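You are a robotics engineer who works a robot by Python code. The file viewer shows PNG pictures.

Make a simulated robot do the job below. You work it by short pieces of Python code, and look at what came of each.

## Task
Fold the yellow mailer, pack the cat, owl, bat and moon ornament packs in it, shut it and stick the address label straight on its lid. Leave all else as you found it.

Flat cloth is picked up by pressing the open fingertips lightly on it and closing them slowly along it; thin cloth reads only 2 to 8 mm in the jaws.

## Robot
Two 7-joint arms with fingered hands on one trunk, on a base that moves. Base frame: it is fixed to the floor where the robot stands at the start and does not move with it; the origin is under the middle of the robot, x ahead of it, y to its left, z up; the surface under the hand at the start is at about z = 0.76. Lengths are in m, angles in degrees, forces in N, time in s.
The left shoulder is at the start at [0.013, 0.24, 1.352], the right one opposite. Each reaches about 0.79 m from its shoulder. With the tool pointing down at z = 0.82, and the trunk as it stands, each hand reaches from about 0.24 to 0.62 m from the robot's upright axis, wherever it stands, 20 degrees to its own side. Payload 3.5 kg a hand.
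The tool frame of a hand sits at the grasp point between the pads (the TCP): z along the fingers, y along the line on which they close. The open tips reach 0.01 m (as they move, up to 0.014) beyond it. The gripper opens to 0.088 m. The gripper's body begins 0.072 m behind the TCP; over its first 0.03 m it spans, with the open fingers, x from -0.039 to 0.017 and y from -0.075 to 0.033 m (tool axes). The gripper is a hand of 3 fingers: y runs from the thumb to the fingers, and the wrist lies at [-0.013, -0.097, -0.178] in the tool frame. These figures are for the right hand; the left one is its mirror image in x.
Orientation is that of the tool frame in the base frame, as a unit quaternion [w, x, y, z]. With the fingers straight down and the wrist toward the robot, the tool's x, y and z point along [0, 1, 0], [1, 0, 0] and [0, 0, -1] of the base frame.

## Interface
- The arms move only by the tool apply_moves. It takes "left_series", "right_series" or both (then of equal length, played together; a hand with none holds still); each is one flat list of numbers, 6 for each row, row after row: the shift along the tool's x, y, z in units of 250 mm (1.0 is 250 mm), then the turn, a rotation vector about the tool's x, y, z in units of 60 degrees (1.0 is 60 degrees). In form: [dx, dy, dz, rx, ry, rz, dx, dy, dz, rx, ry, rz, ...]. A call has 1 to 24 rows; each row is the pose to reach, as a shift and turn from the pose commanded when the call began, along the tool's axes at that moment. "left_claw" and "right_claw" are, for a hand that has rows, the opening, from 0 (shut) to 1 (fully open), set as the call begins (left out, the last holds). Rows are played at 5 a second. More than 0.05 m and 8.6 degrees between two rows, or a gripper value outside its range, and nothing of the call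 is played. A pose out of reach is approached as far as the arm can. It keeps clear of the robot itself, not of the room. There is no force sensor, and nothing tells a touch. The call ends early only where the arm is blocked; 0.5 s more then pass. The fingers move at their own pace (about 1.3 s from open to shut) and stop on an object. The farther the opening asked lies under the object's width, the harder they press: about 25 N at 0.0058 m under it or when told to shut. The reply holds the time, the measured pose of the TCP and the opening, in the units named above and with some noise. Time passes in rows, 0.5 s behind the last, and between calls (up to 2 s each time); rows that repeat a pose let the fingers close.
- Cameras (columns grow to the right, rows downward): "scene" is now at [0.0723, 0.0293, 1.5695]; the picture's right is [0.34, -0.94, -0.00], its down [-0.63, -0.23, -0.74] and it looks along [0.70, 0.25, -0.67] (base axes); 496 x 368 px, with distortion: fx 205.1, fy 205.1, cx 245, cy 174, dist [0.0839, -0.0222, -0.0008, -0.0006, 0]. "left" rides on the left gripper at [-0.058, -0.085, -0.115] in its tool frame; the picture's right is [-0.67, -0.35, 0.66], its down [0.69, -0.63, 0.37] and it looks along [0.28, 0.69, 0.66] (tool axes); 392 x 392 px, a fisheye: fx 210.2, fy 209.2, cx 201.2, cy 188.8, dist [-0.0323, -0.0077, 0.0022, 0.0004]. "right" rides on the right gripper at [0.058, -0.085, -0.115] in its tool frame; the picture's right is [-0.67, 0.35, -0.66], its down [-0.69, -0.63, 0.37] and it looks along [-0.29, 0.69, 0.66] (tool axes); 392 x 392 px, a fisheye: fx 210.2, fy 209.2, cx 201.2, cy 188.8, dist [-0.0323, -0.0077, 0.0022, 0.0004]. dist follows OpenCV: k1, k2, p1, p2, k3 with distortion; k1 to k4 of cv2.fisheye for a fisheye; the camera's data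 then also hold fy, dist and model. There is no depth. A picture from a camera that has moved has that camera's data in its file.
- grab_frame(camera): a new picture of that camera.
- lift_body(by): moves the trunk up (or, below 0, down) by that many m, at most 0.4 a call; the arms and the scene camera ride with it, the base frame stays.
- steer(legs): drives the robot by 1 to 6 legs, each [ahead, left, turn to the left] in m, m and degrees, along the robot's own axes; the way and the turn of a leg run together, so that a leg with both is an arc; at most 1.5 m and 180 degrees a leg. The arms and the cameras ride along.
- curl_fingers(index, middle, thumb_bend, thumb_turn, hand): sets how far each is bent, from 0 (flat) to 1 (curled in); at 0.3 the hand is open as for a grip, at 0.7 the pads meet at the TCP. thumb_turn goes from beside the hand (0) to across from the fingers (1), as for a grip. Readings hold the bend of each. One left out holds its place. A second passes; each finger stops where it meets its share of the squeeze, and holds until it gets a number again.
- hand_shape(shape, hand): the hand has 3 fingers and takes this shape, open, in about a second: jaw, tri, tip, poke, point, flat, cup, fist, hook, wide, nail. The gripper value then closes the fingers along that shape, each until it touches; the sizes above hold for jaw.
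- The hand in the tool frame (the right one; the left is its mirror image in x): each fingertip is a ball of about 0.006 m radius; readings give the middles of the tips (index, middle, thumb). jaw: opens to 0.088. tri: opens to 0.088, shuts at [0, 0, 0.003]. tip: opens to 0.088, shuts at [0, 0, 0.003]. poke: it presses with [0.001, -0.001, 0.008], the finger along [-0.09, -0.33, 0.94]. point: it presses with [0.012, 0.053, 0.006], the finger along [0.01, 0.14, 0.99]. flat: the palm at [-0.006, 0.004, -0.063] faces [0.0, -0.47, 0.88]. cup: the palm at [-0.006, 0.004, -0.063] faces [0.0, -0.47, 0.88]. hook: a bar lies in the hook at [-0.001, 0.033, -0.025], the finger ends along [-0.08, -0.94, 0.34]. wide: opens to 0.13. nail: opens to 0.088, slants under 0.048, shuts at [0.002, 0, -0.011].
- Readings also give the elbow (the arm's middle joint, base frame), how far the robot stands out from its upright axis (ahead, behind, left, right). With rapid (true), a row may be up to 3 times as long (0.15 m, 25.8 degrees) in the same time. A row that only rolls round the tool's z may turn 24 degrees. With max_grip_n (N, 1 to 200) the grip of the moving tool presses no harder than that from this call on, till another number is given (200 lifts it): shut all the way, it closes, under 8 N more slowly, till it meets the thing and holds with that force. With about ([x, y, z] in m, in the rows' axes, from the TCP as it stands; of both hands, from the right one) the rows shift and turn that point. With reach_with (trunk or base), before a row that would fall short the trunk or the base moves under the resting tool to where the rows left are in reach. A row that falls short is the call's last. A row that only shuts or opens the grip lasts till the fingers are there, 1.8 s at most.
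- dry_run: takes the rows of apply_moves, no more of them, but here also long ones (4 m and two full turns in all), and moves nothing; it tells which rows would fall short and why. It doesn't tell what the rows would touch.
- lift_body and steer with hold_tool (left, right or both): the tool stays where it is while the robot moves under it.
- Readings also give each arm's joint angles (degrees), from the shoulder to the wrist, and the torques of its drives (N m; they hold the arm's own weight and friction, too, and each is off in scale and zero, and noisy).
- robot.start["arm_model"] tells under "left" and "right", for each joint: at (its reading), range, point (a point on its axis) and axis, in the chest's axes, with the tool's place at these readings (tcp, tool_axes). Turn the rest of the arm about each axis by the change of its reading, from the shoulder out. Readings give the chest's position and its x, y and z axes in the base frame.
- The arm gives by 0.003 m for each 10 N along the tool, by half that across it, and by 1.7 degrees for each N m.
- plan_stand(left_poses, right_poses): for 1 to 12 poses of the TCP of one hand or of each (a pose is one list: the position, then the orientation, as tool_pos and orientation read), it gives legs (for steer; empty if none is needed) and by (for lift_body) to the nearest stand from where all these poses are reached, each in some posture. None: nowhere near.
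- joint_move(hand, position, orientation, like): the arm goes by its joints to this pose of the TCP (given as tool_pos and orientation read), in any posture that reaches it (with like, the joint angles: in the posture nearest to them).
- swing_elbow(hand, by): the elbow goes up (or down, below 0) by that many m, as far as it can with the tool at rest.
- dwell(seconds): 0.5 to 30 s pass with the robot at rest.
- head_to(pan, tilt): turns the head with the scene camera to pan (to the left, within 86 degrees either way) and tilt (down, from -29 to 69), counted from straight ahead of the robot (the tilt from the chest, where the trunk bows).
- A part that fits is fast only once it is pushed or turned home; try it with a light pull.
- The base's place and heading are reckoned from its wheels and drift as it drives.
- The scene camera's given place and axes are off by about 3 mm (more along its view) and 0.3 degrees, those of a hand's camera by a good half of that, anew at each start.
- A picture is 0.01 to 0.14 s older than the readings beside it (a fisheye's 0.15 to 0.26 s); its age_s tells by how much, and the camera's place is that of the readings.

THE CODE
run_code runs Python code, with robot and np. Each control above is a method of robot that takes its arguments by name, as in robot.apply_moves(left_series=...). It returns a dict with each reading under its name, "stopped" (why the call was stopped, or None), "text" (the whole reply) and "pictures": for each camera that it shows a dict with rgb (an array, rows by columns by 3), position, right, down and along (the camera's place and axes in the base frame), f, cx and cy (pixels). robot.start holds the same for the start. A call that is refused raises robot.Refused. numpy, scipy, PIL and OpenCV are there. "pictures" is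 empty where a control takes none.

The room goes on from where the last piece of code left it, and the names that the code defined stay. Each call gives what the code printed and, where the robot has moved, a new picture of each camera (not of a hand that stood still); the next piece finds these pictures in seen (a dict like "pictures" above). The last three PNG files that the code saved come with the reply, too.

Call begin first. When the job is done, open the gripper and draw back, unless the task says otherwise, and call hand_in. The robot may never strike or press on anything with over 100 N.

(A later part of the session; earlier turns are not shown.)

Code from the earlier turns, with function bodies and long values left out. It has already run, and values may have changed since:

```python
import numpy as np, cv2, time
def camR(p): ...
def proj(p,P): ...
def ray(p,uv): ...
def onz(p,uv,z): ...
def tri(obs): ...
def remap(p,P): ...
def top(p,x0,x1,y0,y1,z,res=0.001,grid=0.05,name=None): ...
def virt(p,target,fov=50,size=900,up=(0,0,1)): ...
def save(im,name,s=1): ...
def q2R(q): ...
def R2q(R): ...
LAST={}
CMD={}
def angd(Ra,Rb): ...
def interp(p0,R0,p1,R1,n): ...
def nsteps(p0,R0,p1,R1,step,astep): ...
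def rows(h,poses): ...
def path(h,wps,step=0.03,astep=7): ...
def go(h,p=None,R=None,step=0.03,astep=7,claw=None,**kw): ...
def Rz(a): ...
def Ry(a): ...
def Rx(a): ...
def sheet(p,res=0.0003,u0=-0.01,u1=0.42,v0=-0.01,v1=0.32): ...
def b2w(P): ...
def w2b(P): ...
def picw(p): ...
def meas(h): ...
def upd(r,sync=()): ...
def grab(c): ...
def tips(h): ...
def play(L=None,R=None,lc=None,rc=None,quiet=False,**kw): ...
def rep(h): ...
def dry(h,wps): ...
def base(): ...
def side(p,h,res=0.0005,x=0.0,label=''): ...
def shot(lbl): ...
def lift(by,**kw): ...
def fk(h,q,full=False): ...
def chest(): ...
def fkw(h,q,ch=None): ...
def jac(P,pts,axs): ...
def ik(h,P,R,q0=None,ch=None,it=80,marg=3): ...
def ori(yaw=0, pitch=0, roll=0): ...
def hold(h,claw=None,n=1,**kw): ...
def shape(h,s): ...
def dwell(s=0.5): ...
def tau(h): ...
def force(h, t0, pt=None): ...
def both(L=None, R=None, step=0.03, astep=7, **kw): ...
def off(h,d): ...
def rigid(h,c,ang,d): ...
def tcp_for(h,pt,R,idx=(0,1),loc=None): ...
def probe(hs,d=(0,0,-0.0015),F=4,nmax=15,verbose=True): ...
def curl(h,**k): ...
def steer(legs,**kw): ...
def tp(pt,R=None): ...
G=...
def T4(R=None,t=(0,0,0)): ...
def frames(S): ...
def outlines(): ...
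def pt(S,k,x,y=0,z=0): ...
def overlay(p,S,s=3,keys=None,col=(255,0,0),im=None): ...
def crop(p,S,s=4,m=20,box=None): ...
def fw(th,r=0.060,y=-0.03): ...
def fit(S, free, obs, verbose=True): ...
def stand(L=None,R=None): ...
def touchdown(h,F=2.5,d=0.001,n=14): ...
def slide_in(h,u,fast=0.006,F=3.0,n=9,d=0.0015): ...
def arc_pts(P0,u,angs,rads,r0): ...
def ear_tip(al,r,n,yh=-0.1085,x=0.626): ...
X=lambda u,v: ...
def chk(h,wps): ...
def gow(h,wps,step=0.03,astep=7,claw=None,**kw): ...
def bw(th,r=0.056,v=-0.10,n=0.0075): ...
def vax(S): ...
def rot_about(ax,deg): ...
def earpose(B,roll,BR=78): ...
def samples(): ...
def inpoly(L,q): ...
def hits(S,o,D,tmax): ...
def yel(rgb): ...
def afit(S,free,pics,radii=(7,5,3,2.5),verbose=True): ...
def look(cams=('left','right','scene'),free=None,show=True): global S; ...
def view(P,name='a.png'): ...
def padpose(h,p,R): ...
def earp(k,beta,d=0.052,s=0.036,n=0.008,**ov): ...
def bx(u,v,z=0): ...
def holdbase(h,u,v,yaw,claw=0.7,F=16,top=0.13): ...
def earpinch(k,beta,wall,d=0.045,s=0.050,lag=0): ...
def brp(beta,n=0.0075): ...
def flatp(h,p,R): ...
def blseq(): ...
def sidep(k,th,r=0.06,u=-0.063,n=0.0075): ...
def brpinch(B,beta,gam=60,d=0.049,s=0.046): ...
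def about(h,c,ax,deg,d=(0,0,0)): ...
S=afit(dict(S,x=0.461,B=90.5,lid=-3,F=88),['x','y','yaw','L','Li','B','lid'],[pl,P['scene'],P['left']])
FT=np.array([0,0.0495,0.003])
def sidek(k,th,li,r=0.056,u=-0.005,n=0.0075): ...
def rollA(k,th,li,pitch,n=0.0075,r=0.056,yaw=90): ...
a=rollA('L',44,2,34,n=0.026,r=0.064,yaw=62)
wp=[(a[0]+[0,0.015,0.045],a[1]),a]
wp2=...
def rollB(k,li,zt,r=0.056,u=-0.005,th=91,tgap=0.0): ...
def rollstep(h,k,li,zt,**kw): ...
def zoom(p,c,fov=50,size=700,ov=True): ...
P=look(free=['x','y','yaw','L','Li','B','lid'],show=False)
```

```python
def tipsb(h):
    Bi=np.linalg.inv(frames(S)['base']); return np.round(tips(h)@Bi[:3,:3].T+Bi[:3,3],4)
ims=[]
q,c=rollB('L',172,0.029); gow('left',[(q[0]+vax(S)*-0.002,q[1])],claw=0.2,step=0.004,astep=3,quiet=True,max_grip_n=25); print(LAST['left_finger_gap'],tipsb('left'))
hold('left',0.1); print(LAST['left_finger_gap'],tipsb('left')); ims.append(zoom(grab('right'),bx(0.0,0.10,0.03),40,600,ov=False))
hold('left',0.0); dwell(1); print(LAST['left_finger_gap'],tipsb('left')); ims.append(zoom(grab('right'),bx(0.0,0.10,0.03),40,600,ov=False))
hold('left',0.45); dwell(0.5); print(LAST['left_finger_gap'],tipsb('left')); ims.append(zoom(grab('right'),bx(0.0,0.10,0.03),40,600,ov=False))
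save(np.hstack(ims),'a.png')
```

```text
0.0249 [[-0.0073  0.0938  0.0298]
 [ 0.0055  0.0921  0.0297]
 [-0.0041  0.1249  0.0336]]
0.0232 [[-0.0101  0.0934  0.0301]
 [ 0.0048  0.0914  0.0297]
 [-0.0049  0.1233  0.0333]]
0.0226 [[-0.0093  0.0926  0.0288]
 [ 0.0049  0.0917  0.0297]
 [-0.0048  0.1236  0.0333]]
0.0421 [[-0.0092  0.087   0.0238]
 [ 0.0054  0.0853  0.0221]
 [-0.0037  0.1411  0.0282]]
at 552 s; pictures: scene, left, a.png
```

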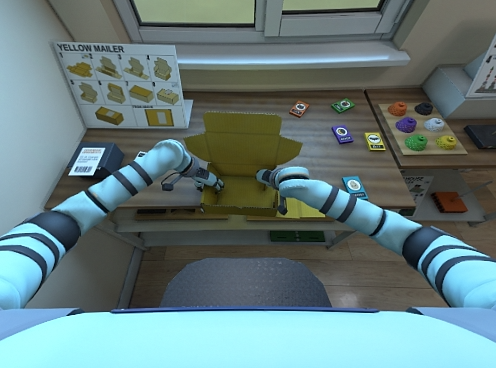

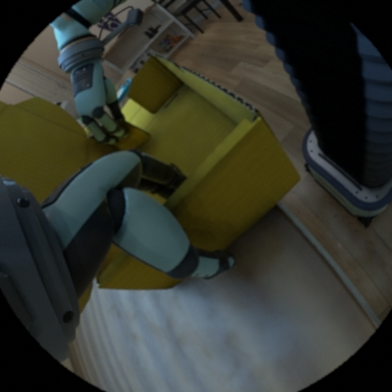

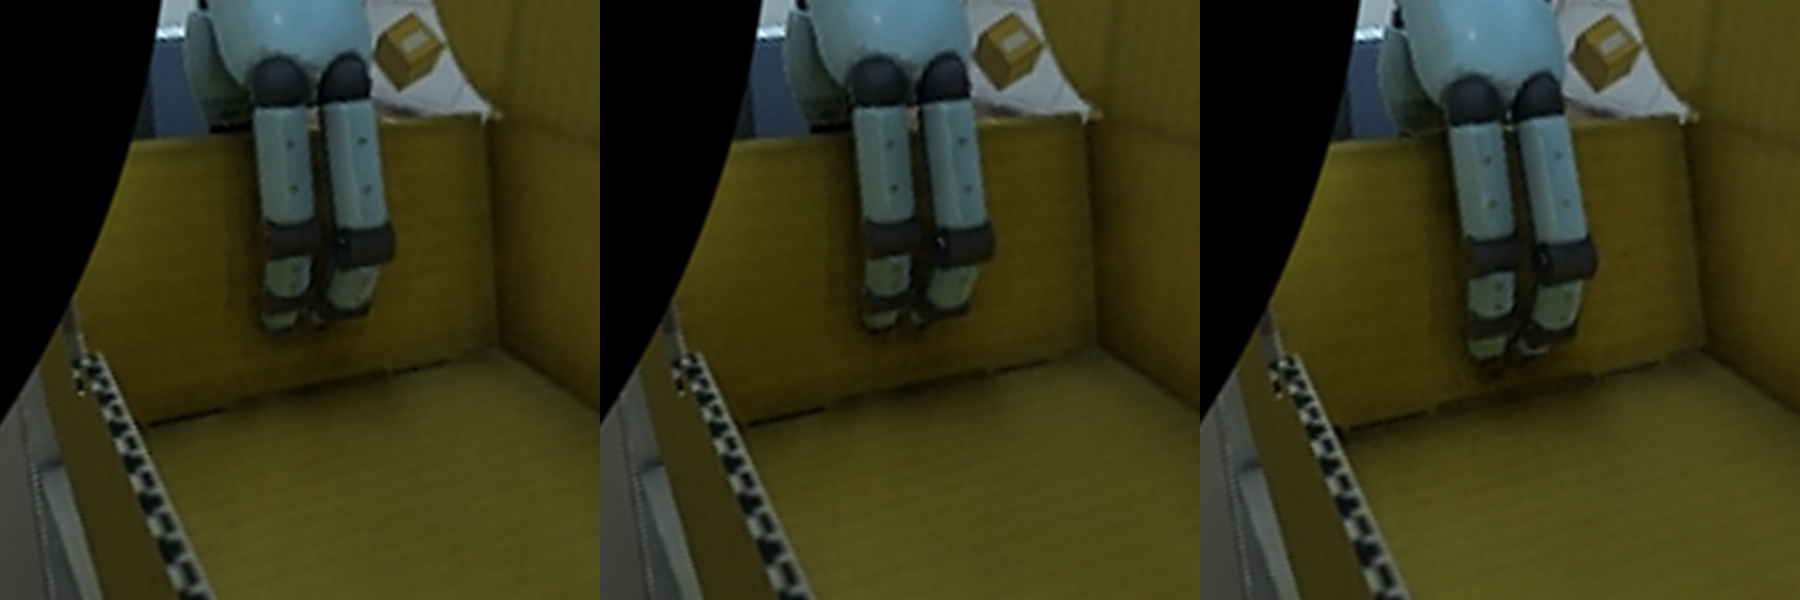

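```python
ims=[]
go('left',off('left',(0,0,-0.008)),step=0.003,quiet=True); print(tipsb('left'))
hold('left',0.0,max_grip_n=200); dwell(2); print(LAST['left_finger_gap'],tipsb('left'),LAST['left_bend']); rep('left'); ims.append(zoom(grab('right'),bx(0.0,0.10,0.03),40,600,ov=False))
ims.append(zoom(grab('left'),bx(-0.02,0.115,0.05),60,600,ov=False))
save(np.hstack(ims),'a.png')
```

```text
[[-0.0087  0.0861  0.0151]
 [ 0.0052  0.0854  0.0148]
 [-0.004   0.137   0.0193]]
0.0133 [[-0.0085  0.1048  0.0167]
 [ 0.0035  0.1035  0.0169]
 [-0.006   0.1206  0.0196]] [0.67, 0.66, 0.67, 1.0]
left at [0.4637 0.1303 0.7807] err mm [-0.4  3.3 -1.4] ang 0.2 gap 0.0133 elb [0.25 0.37 1.02] q [ 33  34 -44  84  95 -79 -38]
at 556 s; pictures: scene, left, a.png
```

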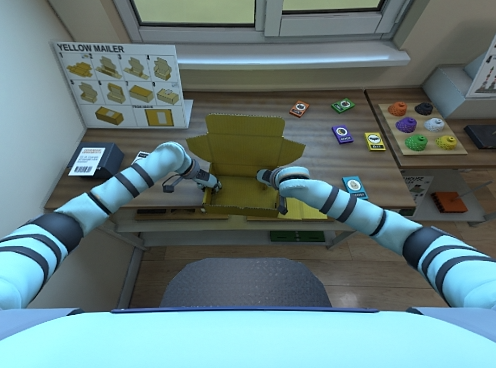

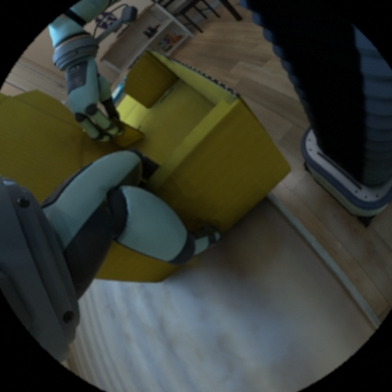

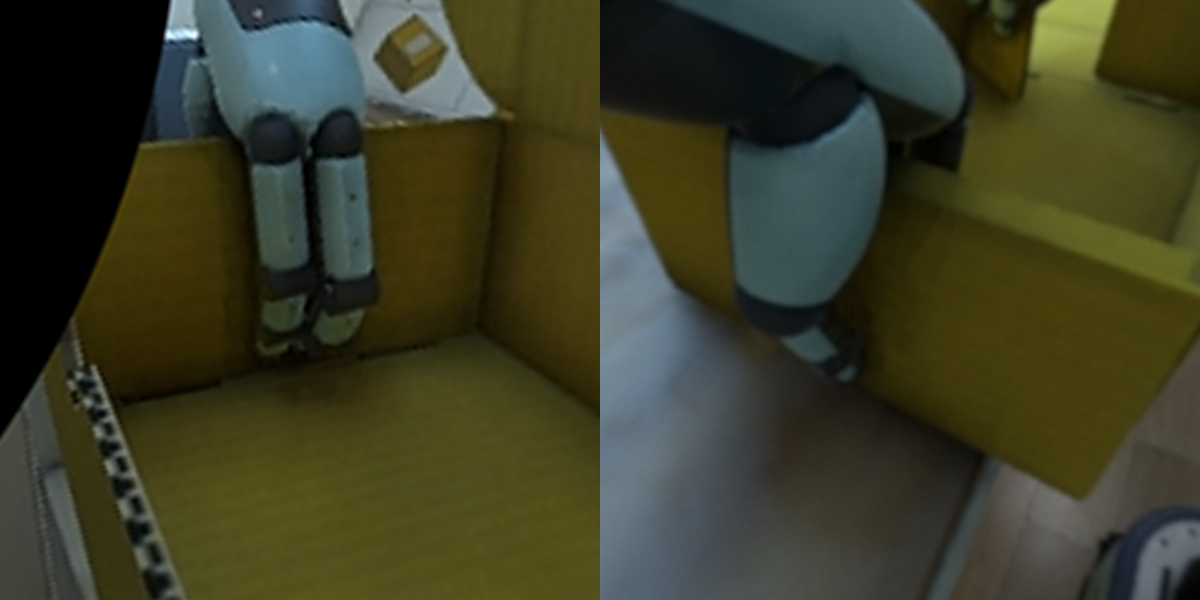

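```python
ims=[]
hold('left',0.5); dwell(1); print(LAST['left_finger_gap'],tipsb('left')); ims.append(zoom(grab('right'),bx(0.0,0.10,0.03),40,700,ov=False))
ims.append(zoom(grab('left'),bx(-0.03,0.115,0.05),60,700,ov=False))
save(np.hstack(ims),'a.png')
```

```text
0.0443 [[-0.0081  0.0854  0.0133]
 [ 0.0051  0.0852  0.0148]
 [-0.0045  0.1416  0.0208]]
at 559 s; pictures: scene, left, a.png
```

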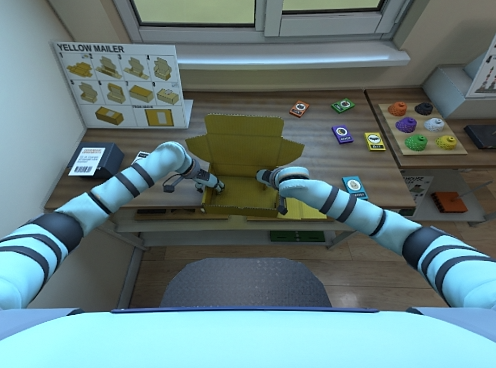

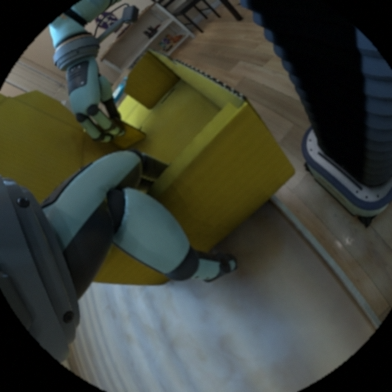

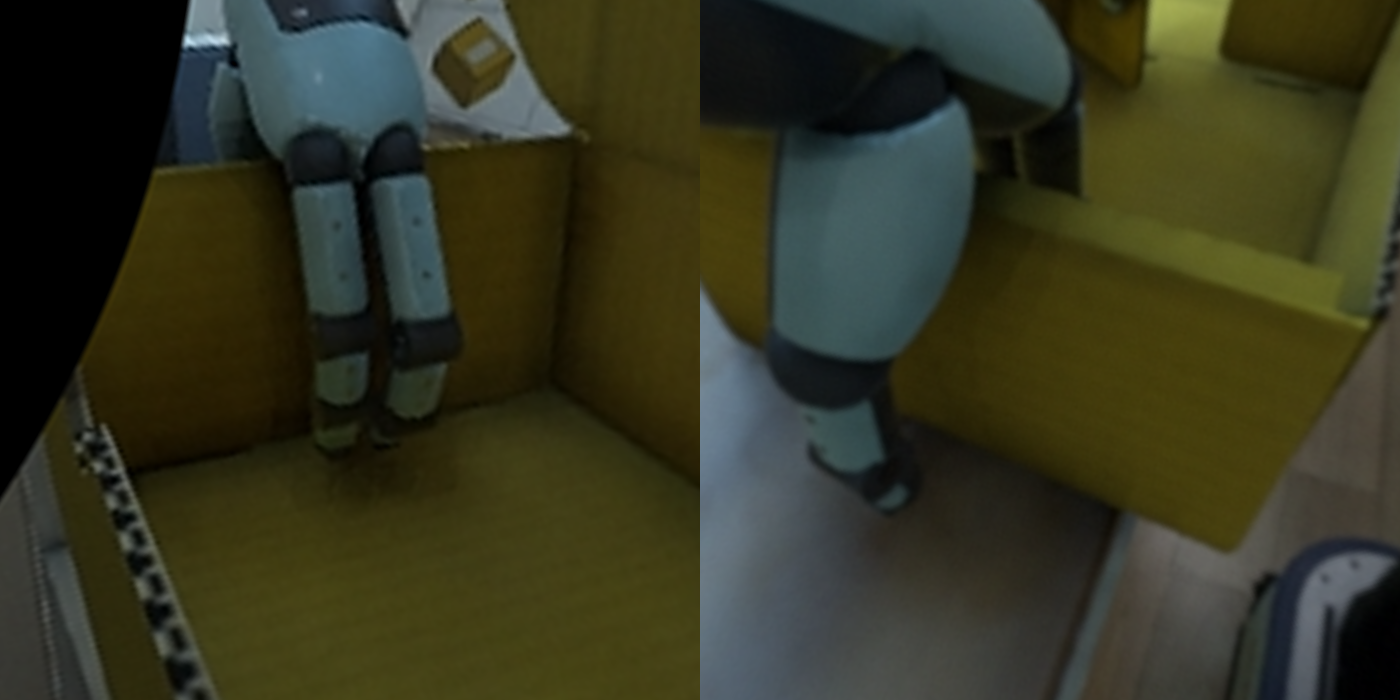

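```python
gow('left',[(off('left',(0,0,0.11)),None)],step=0.015)
a=zoom(grab('right'),bx(0.0,0.11,0.03),35,700,ov=False)
tl=holdbase('left',0.008,0.03,-50,top=0.135)
# ease the ear back, then let go
S.update(Li=180,L=90,BL=90,FL=90)
gow('right',[about('right',pt(S,'BR',0,0),(0,0,1),22,d=(0,0,0.004))],step=0.004,astep=3)
hold('right',0.4,max_grip_n=200); R=CMD['right'][1]; gow('right',[(off('right',-0.07*R[:,2]),None),((0.46,-0.20,0.91),ori(70,0))],step=0.02)
S.update(BR=95); P=look(free=['x','y','yaw','F','FR','BR','L','B','lid']); save(a,'b.png')
```

```text
left at [0.4642 0.1276 0.8918] err mm [ 0.1  0.6 -0.3] ang 0.1 gap 0.0443 elb [0.27 0.41 1.07] q [ 40  43 -43 100 104 -87 -21]
hold [0.7686 0.7687 0.7692] [  0.5  -1.7 -19.8]
right at [ 0.4849 -0.0988  0.8065] err mm [-0.7 -1.5 -1. ] ang 0.1 gap 0.0 elb [ 0.26 -0.41  1.05] q [ 36  44 -62 102  49 -46 -10]
right at [ 0.4596 -0.2004  0.9096] err mm [-0.4 -0.4 -0.4] ang 0.4 gap 0.0341 elb [ 0.24 -0.49  1.15] q [ 42  68 -55 111 101 -52 -14]
{'x': 0.4629, 'y': 0.0139, 'yaw': -3.0, 'F': 89.5, 'FR': 89.8, 'BR': 95.5, 'L': 90.4, 'B': 86.1, 'lid': -0.7} n [167, 332, 318] med px 0.58
at 577 s; pictures: scene, right, left, a.png, b.png
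```

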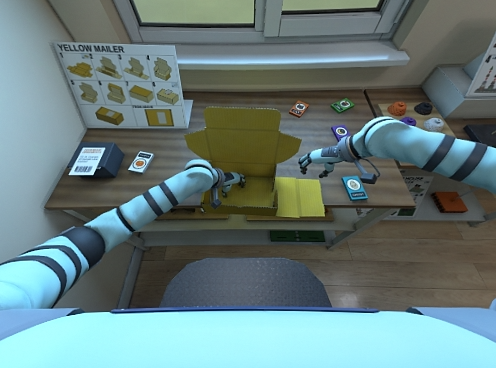

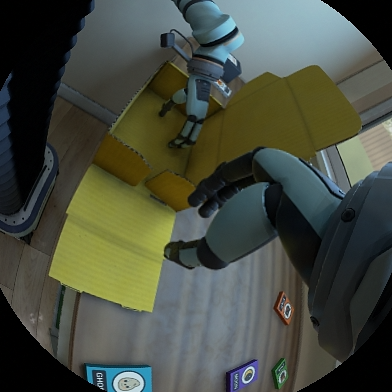

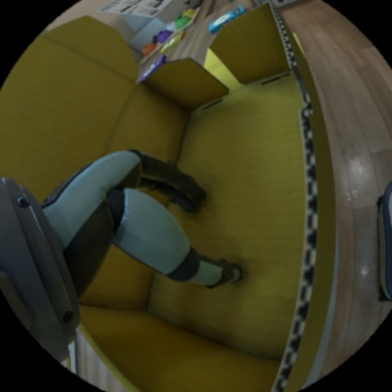

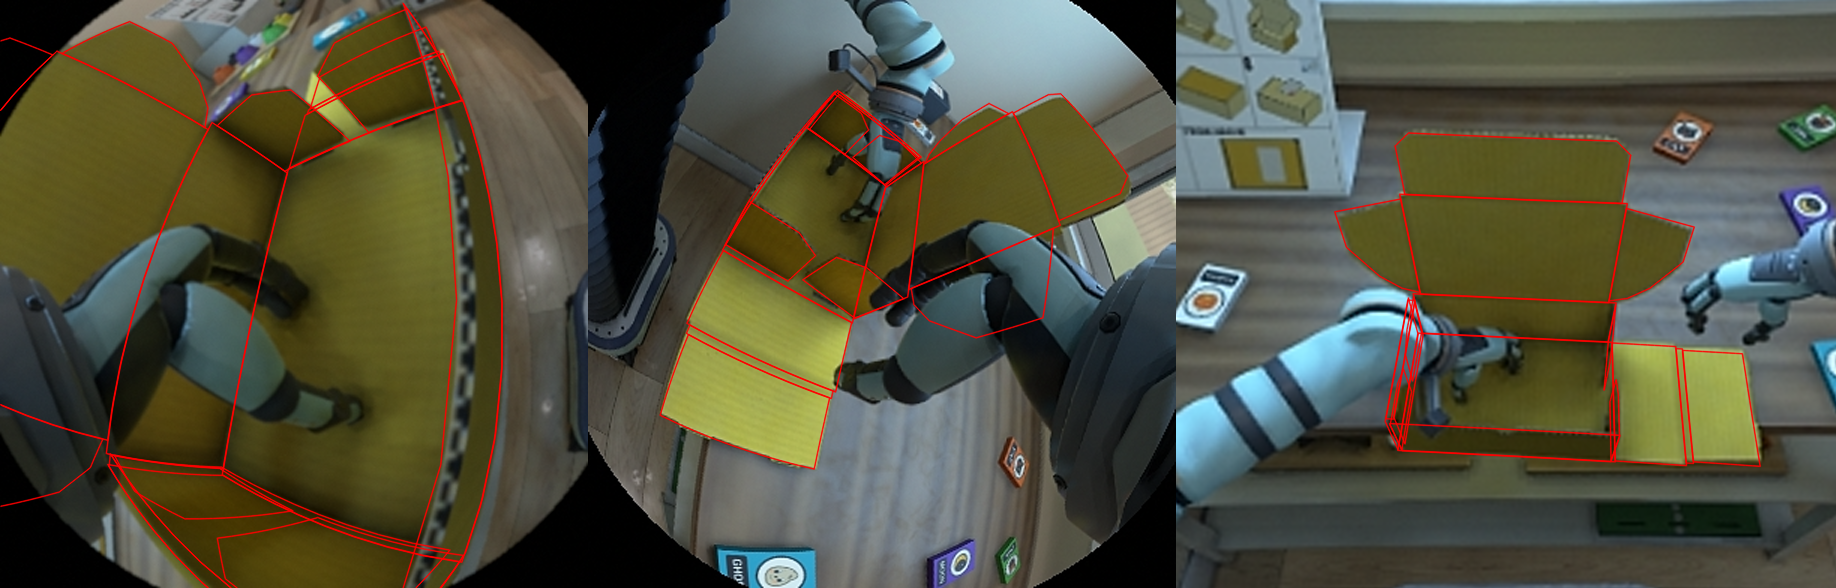

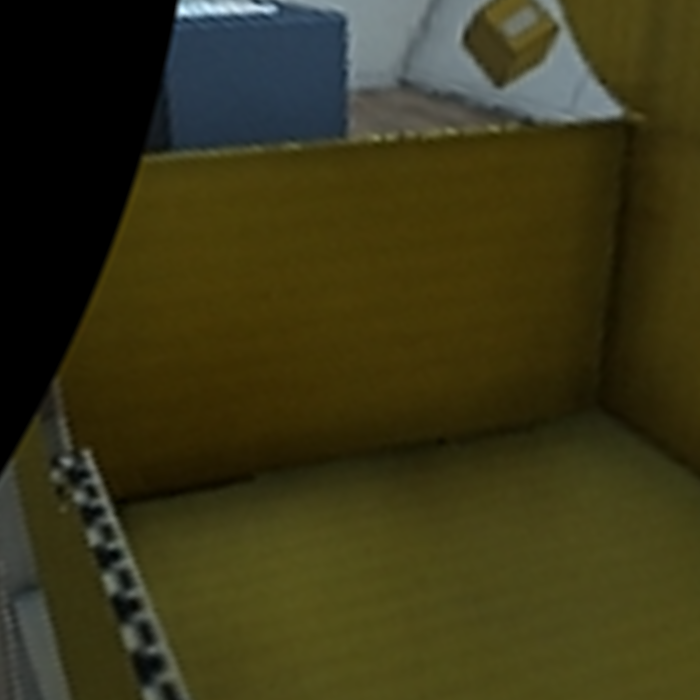

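```python
gow('right',[((0.36,-0.27,0.89),ori(45,8))])
shape('right','flat'); dwell(1); curl('right',index=0.95); dwell(2); print(LAST['right_fingertips'])
Rr=ori(45,15)
a=sidep('R',0,u=-0.05,n=0.015); print(a)
wp=[flatp('right',a+[-0.05,-0.02,0.08],Rr),flatp('right',a+[-0.05,-0.02,0],Rr),flatp('right',a,Rr)]
wp2=[flatp('right',sidep('R',th,u=-0.05+0.0002*max(0,th-15)),Rr) for th in (0,12,25,40,55,70,86)]
chk('right',wp+wp2)
gow('right',wp,step=0.02); print(tips('right'))
gow('right',wp2,step=0.006)
S.update(R=86,Ri=0); P=look(cams=('left','scene'),free=['x','y','yaw','R','Ri'],show=False)
gow('right',[wp2[-2],wp2[-3],wp2[3],flatp('right',sidep('R',35,u=-0.05,n=0.02)+[-0.04,-0.05,0.0],Rr),flatp('right',(0.40,-0.27,0.88),ori(55,10))],step=0.015)
S.update(R=45,Ri=0); P=look(free=['x','y','yaw','F','FR','R','Ri','BR','B','lid'])
```

```text
right at [ 0.3577 -0.2692  0.889 ] err mm [-2.3  0.8 -1. ] ang 0.2 gap 0.0341 elb [ 0.1  -0.54  1.19] q [  2  86 -38 131  54 -23  20]
[[0.003, -0.0141, -0.0259], [-0.0092, 0.0895, -0.0158], [0.0342, 0.0466, -0.039]]
[ 0.4034 -0.1657  0.7465]
right at [ 0.3391 -0.217   0.7086] err mm [0.2 0.  0.6] ang 0.2 gap 0.0504 elb [ 0.08 -0.47  1.03] q [  0  54 -51 100  28  -5   8]
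[[ 0.3229 -0.2296  0.7454]
 [ 0.403  -0.1662  0.7463]
 [ 0.3396 -0.168   0.7582]]
right at [ 0.3532 -0.1704  0.7826] err mm [-2.5 -0.9  0.3] ang 0.2 gap 0.0504 elb [ 0.07 -0.47  1.03] q [ -2  52 -43 117  31 -27  17]
{'x': 0.4633, 'y': 0.0137, 'yaw': -2.8, 'R': 83.3, 'Ri': 10.4} n [134, 329] med px 0.52
right at [ 0.3428 -0.3349  0.847 ] err mm [-0.9 -0.8 -1.8] ang 0.3 gap 0.0504 elb [ 0.14 -0.54  1.24] q [ 35  95 -87 116  18  14  30]
{'x': 0.463, 'y': 0.0135, 'yaw': -2.8, 'F': 89.7, 'FR': 91.6, 'R': 43.0, 'Ri': 4.9, 'BR': 94.4, 'B': 86.7, 'lid': -1.1} n [146, 294, 302] med px 0.53
at 596 s; pictures: scene, right, a.png
```

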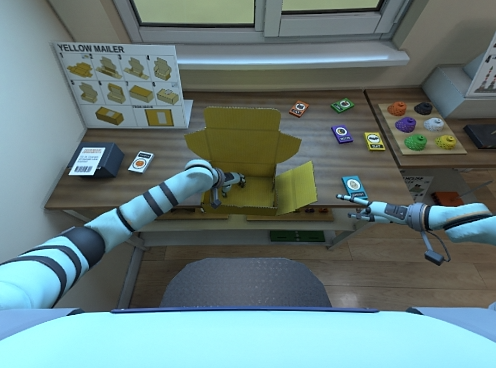

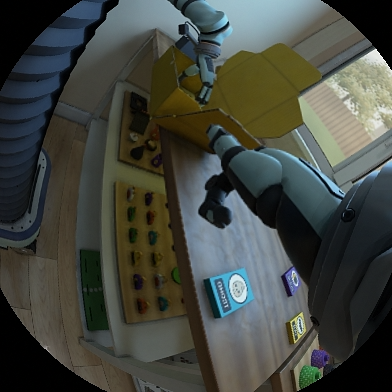

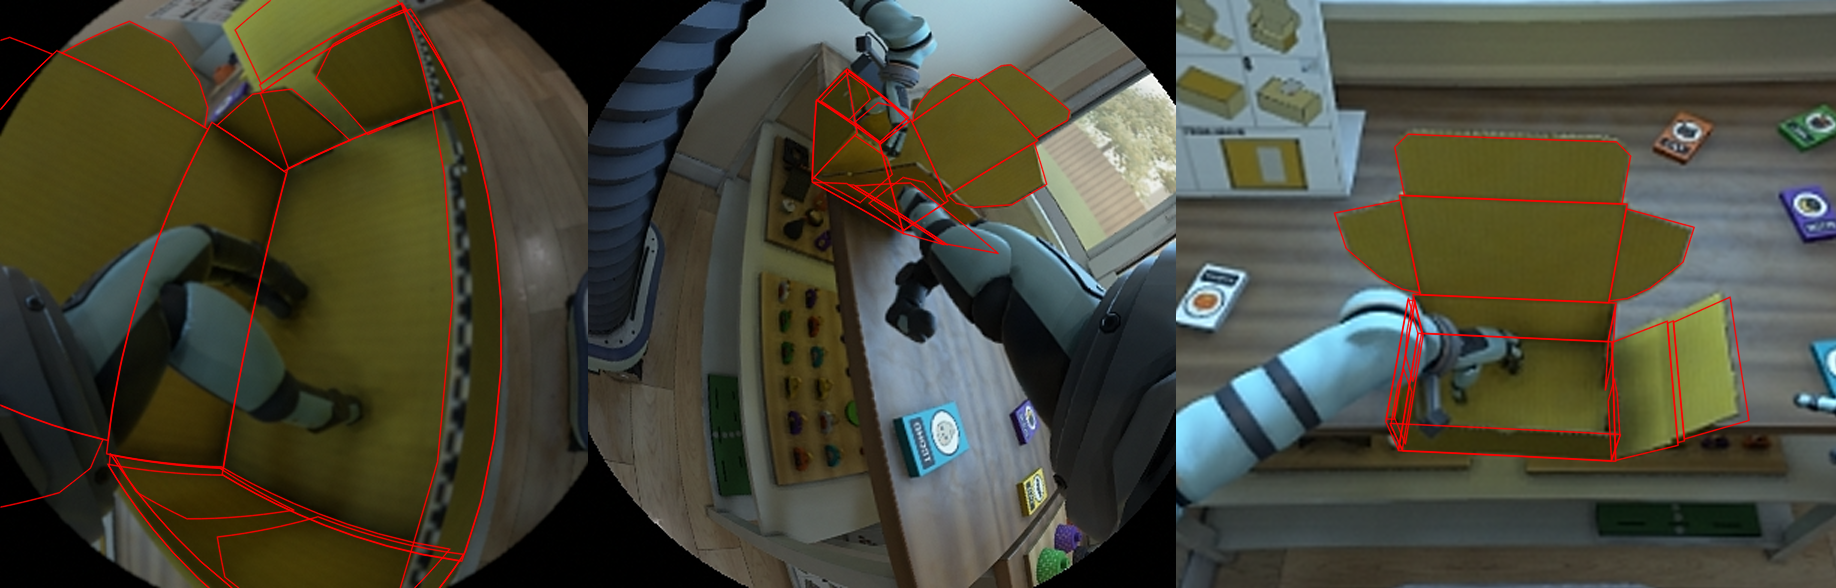

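```python
S=afit(dict(S,R=50,Ri=5),['R','Ri'],list(P.values()))
shape('right','jaw'); dwell(1)
a=rollA('R',S['R'],S['Ri'],34,n=0.026,r=0.064,yaw=66)
wp=[(a[0]+[0,-0.015,0.03],a[1]),a]
wp2=[rollA('R',q[0],q[1],q[2],yaw=q[3]) for q in ((S['R']+2,S['Ri']+4,34,66),(57,16,34,68),(65,25,34,72),(77,30,33,80),(88,33,32,86),(92,45,30,90),(92,60,30,90))]
print([np.round(p+R@FT,3) for p,R in wp+wp2])
chk('right',wp+wp2+[rollB('R',li,zt)[0] for li,zt in ((72,.062),(95,.055),(124,.044),(160,.032))])
gow('right',wp,claw=1.0,step=0.02)
gow('right',wp2,step=0.007)
rollstep('right','R',72,0.062,tgap=0.012); rollstep('right','R',84,0.058,tgap=0.004); rollstep('right','R',95,0.055,tgap=0.001)
S.update(R=91,Ri=95); P=look(free=['x','y','yaw','R','Ri','B','lid'],show=False)
save(np.hstack([zoom(P['left'],bx(0.0,-0.09,0.06),60,ov=False),zoom(P['right'],bx(0.0,-0.10,0.06),80,ov=False)]),'a.png')
```

```text
{'R': 49.5, 'Ri': 3.8} n [151, 289, 313] med px 0.50
[array([ 0.446, -0.239,  0.894]), array([ 0.446, -0.224,  0.864]), array([ 0.448, -0.197,  0.874]), array([ 0.449, -0.178,  0.886]), array([ 0.45 , -0.151,  0.897]), array([ 0.452, -0.117,  0.902]), array([ 0.453, -0.087,  0.9  ]), array([ 0.454, -0.067,  0.891]), array([ 0.455, -0.056,  0.88 ])]
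right at [ 0.4245 -0.2627  0.8388] err mm [-2.6 -0.7  0.4] ang 0.3 gap 0.0825 elb [ 0.2  -0.51  1.16] q [ 36  75 -82  94  12  43  19]
right at [ 0.4498 -0.1003  0.8597] err mm [-2.6 -0.2  1.7] ang 0.2 gap 0.0867 elb [ 0.31 -0.43  1.16] q [ 62  56 -98  91  -2  37  39]
72 claw 0.90 gap 0.0788 tips(v,z) [-0.063  0.112 -0.065  0.11  -0.141  0.061]
84 claw 0.82 gap 0.0717 tips(v,z) [-0.057  0.099 -0.06   0.097 -0.137  0.055]
95 claw 0.77 gap 0.0664 tips(v,z) [-0.058  0.086 -0.06   0.086 -0.133  0.054]
{'x': 0.4631, 'y': 0.0164, 'yaw': -3.1, 'R': 92.0, 'Ri': 92.0, 'B': 85.3, 'lid': 0.4} n [177, 181, 265] med px 0.60
at 610 s; pictures: scene, right, a.png
```

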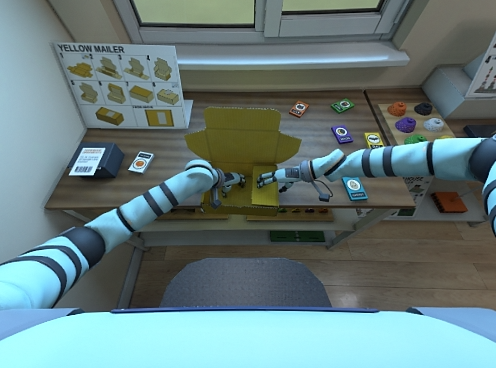

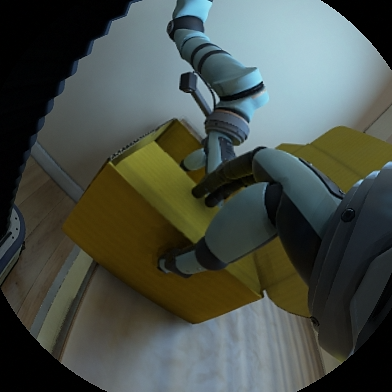

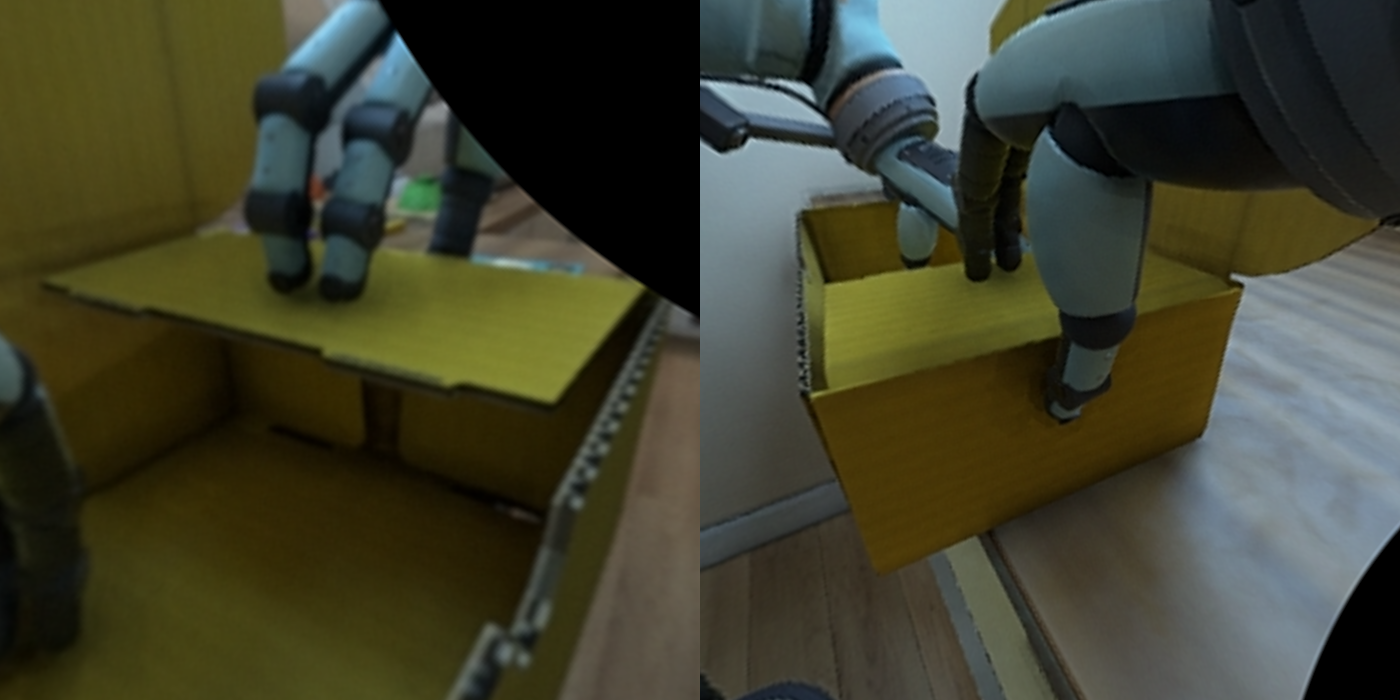

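```python
for li,zt in ((104,0.052),(114,0.048),(124,0.044),(134,0.041),(143,0.038),(152,0.035),(160,0.032)):
    rollstep('right','R',li,zt)
ims=[zoom(grab('left'),bx(0.0,-0.10,0.03),45,600,ov=False)]
q,c=rollB('R',172,0.029); gow('right',[(q[0]+vax(S)*0.001,q[1])],claw=0.40,step=0.004,astep=3,quiet=True); print(LAST['right_finger_gap'],tipsb('right'))
go('right',off('right',(0,0,-0.008)),step=0.003,quiet=True); print(tipsb('right'))
hold('right',0.0,max_grip_n=200); dwell(2); print(LAST['right_finger_gap'],tipsb('right'),LAST['right_bend']); rep('right'); ims.append(zoom(grab('left'),bx(0.0,-0.10,0.03),45,600,ov=False))
ims.append(zoom(grab('right'),bx(-0.02,-0.115,0.05),60,600,ov=False))
save(np.hstack(ims),'a.png')
```

```text
104 claw 0.73 gap 0.0628 tips(v,z) [-0.058  0.077 -0.059  0.077 -0.131  0.051]
114 claw 0.69 gap 0.059 tips(v,z) [-0.06   0.066 -0.06   0.065 -0.131  0.046]
124 claw 0.64 gap 0.054 tips(v,z) [-0.065  0.056 -0.064  0.056 -0.129  0.043]
134 claw 0.57 gap 0.046 tips(v,z) [-0.072  0.049 -0.071  0.048 -0.128  0.041]
143 claw 0.50 gap 0.0397 tips(v,z) [-0.078  0.041 -0.077  0.04  -0.129  0.038]
152 claw 0.42 gap 0.0289 tips(v,z) [-0.094  0.036 -0.091  0.037 -0.129  0.036]
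160 claw 0.34 gap 0.029 tips(v,z) [-0.097  0.031 -0.093  0.031 -0.128  0.03 ]
0.0326 [[-0.0119 -0.0954  0.0246]
 [ 0.0022 -0.0928  0.0247]
 [-0.0066 -0.1341  0.0286]]
[[-0.0121 -0.0937  0.0175]
 [ 0.0009 -0.0915  0.0176]
 [-0.0079 -0.1328  0.0215]]
0.0126 [[-0.0105 -0.1098  0.0191]
 [ 0.0014 -0.1098  0.0192]
 [-0.007  -0.1268  0.02  ]] [0.71, 0.7, 0.64, 1.0]
right at [ 0.4496 -0.1006  0.7817] err mm [-2.4 -4.2 -0.4] ang 0.2 gap 0.0126 elb [ 0.39 -0.31  1.21] q [  87   34 -132   89    5    8   68]
at 623 s; pictures: scene, right, a.png
```

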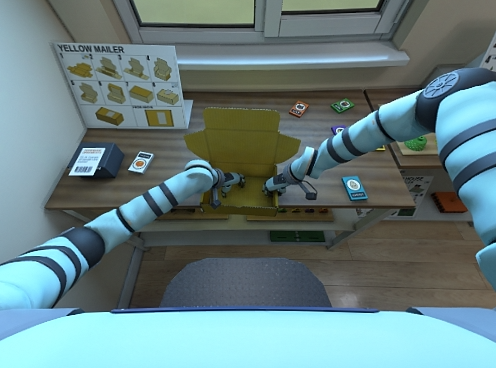

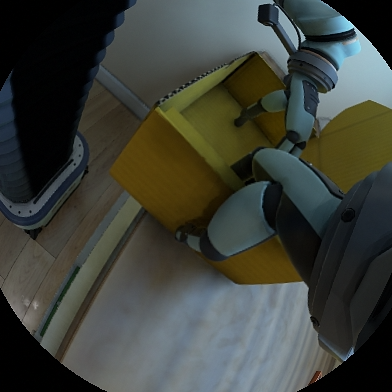

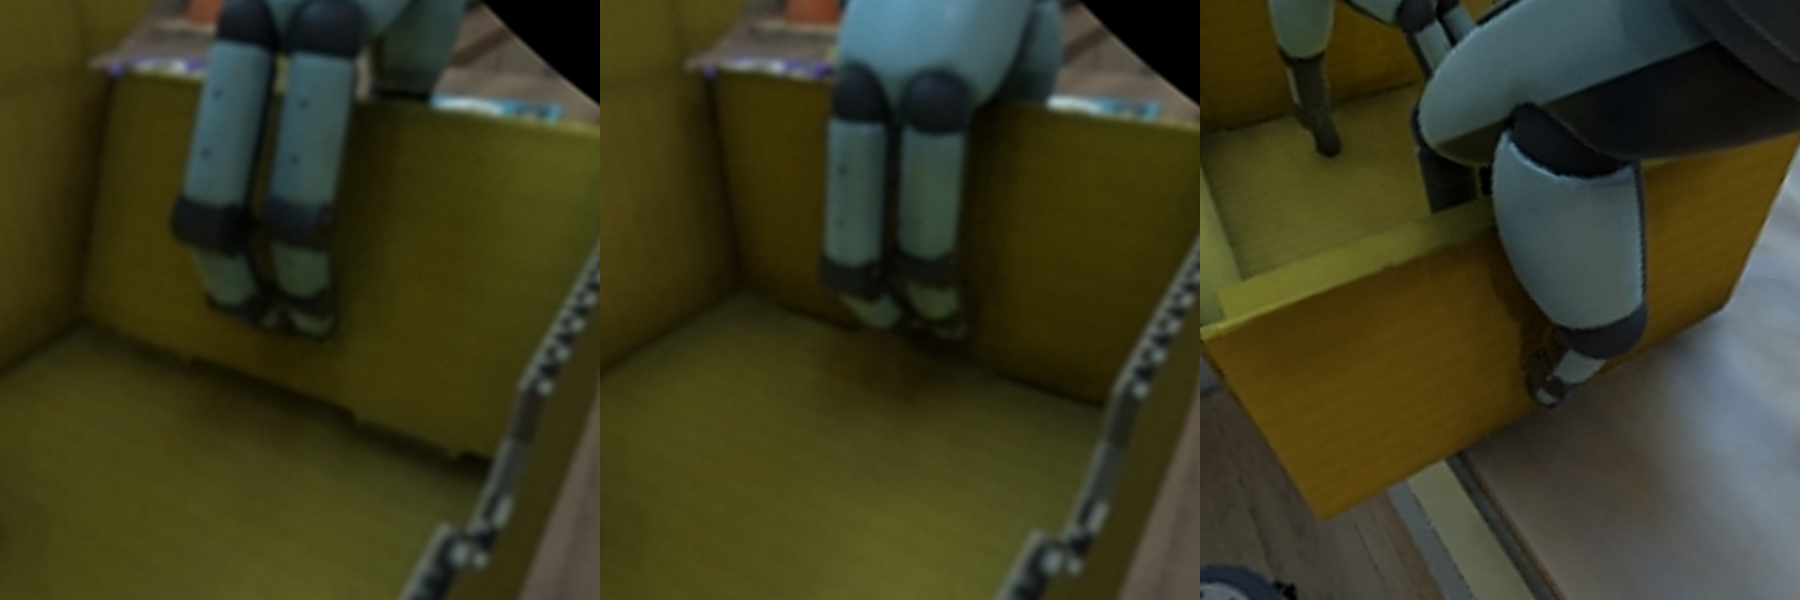

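```python
hold('right',0.5); dwell(0.5)
gow('right',[(off('right',(0,0,0.11)),None),((0.43,-0.22,0.93),ori(50,0))],step=0.02)
gow('left',[(off('left',(0,0,0.01)),None),(off('left',(-0.01,0,0.13)),None),((0.42,0.15,0.95),ori(-40,0))],step=0.02)
S.update(R=90,Ri=180,BR=90,FR=90); P=look(free=['x','y','yaw','F','R','L','B','lid'])
save(np.hstack([zoom(P['left'],bx(0.0,-0.05,0.03),60,800,ov=False),zoom(P['right'],bx(0.0,0.0,0.03),60,800,ov=False)]),'b.png')
```

```text
right at [ 0.4296 -0.2201  0.9301] err mm [-0.4 -0.1  0.1] ang 0.3 gap 0.0436 elb [ 0.28 -0.46  1.33] q [ 102   75 -135  125   18  -14   81]
left at [0.4199 0.1516 0.9511] err mm [-0.1  1.6  1.1] ang 0.2 gap 0.062 elb [0.2  0.45 1.05] q [ 24  51 -32 133  71 -88  47]
{'x': 0.4638, 'y': 0.0183, 'yaw': -3.0, 'F': 87.0, 'R': 90.7, 'L': 87.9, 'B': 86.7, 'lid': -1.1} n [236, 307, 315] med px 0.54
at 632 s; pictures: scene, right, left, a.png, b.png
```

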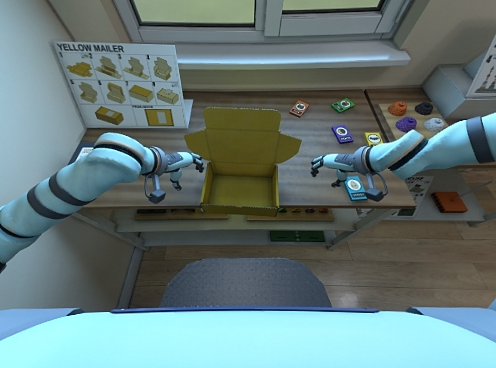

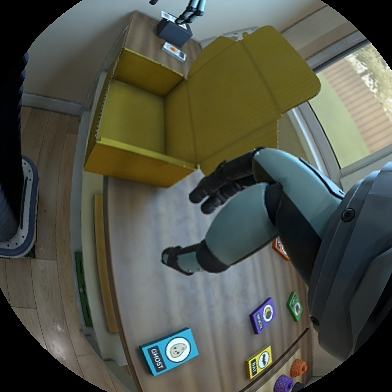

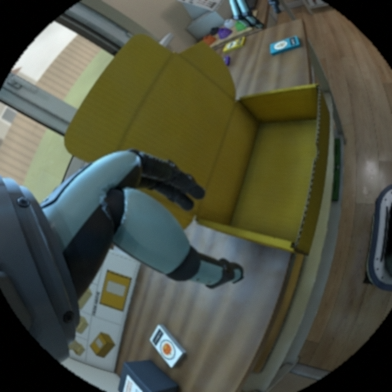

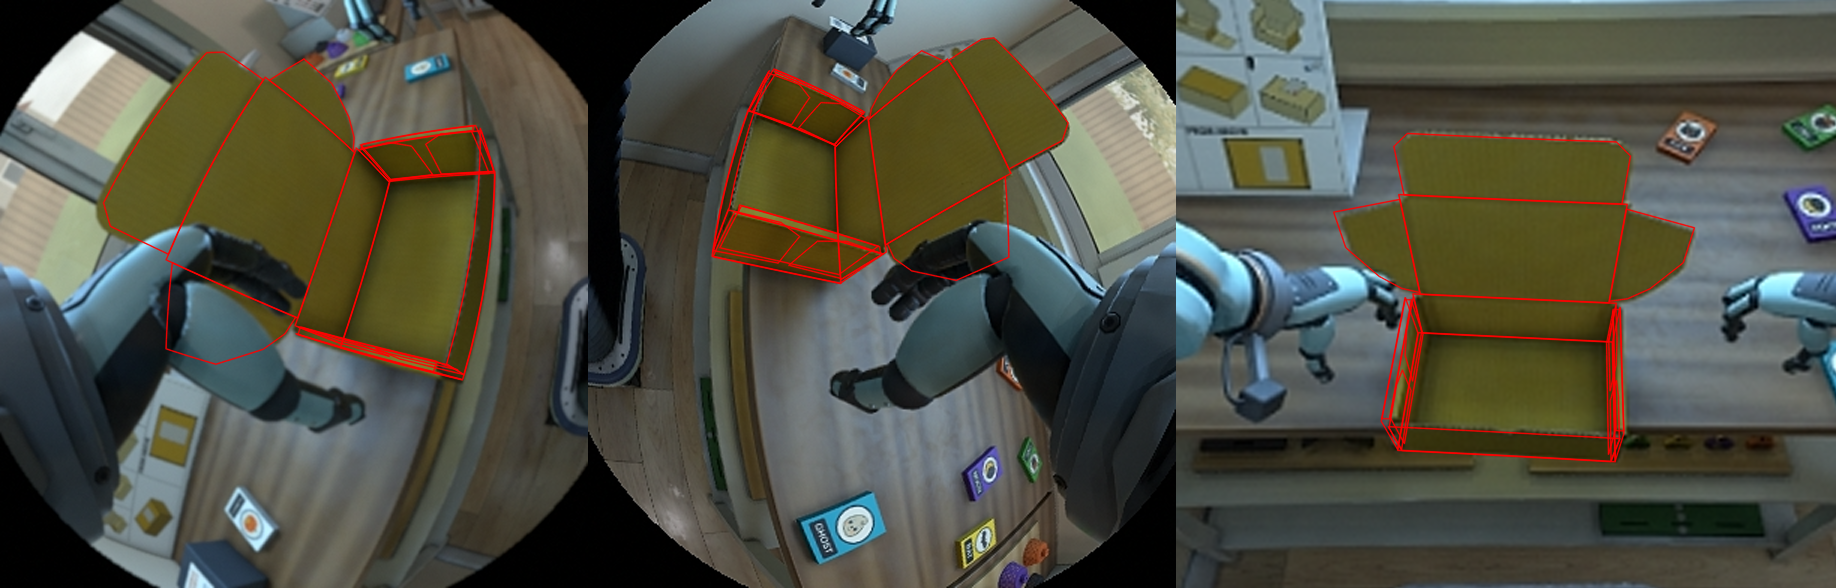

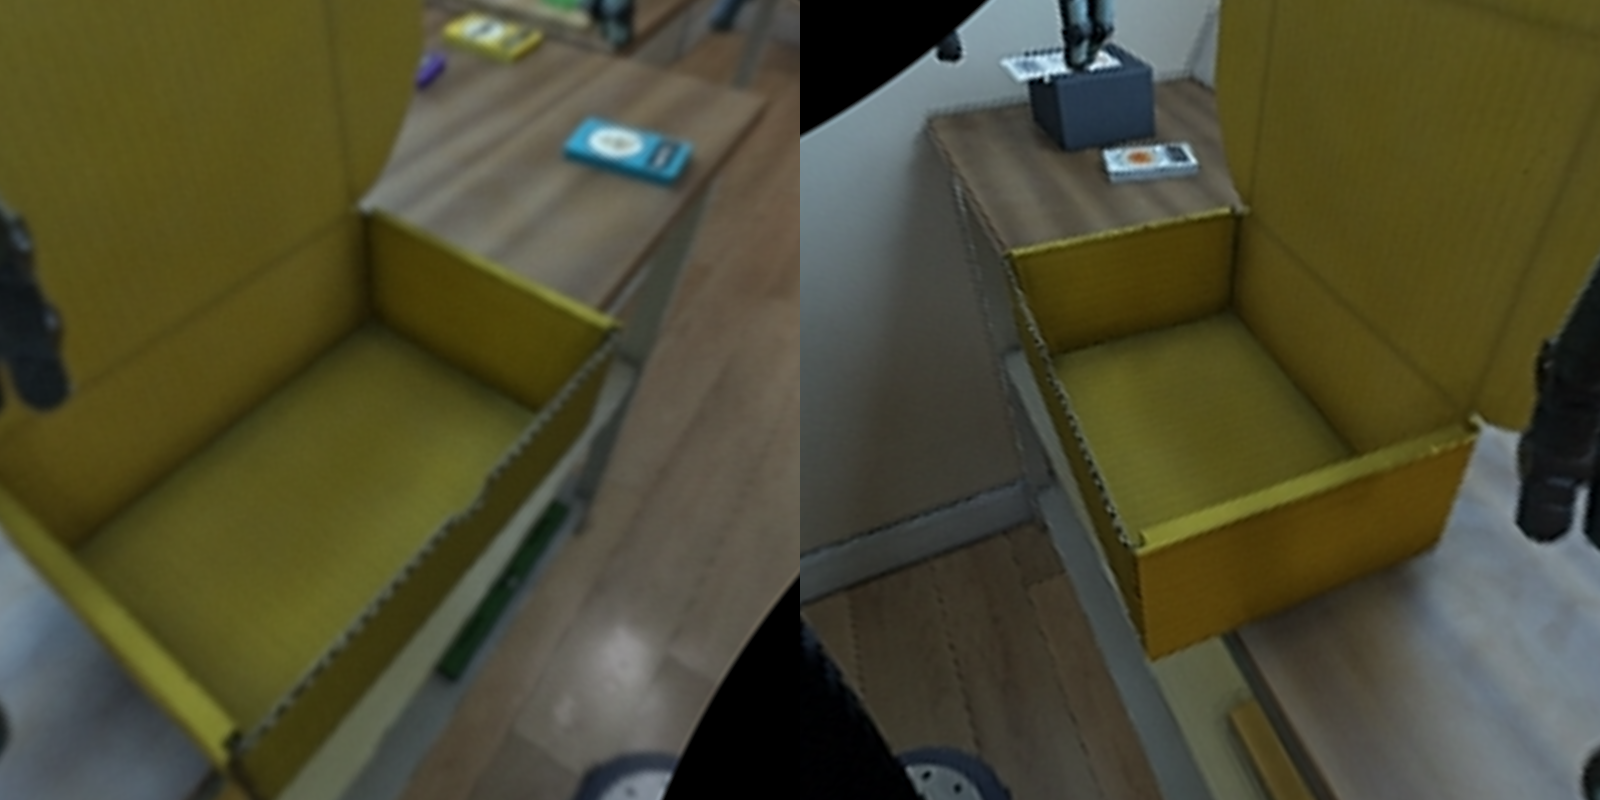

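```python
r=robot.swing_elbow(hand='right',by=-0.25); upd(r,('right',)); rep('right'); print(r['text'].split('\n')[-1])
Rl=ori(S['yaw']-90,0); p0=bx(-0.01,0.118,0.05)
wp=[(p0+[0,0,0.08],Rl),(p0,Rl)]
chk('left',wp+[(p0+[0.08,-0.01,0.0],ori(-90,0))])
gow('left',wp,claw=0.5,step=0.02); hold('left',0.0,max_grip_n=10); dwell(0.5); print(LAST['left_finger_gap'])
p1=np.array([0.535-0.01,0.0+0.118,p0[2]])
gow('left',[(p1,ori(-90,0))],step=0.008,astep=1)
hold('left',0.5,max_grip_n=200); gow('left',[(off('left',(0,0,0.09)),None),((0.42,0.22,0.97),ori(-20,0))],step=0.025)
S.update(x=0.535,y=0.0,yaw=0); P=look(free=['x','y','yaw','F','B','lid'])
```

```text
right at [ 0.4306 -0.2192  0.929 ] err mm [0. 0. 0.] ang 0.0 gap 0.0436 elb [ 0.18 -0.51  1.13] q [ 24  70 -36 125  81 -59  18]
head pan, tilt: [-0.1, 55.1]
left at [0.4607 0.1367 0.8088] err mm [ 0.7  0.  -1.2] ang 0.3 gap 0.0434 elb [0.24 0.39 1.02] q [ 31  38 -40  88 101 -80 -40]
0.0043
left at [0.5253 0.1184 0.8103] err mm [0.3 0.4 0.3] ang 0.5 gap 0.0039 elb [0.28 0.35 1.03] q [ 40  29 -39  70 102 -81 -44]
left at [0.4209 0.2216 0.9725] err mm [0.9 1.6 2.5] ang 0.5 gap 0.0426 elb [0.17 0.5  1.1 ] q [ 19  63 -25 138  68 -88  67]
{'x': 0.523, 'y': 0.0008, 'yaw': -6.2, 'F': 88.0, 'B': 87.5, 'lid': -1.8} n [238, 288, 311] med px 0.63
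at 647 s; pictures: scene, left, a.png
```

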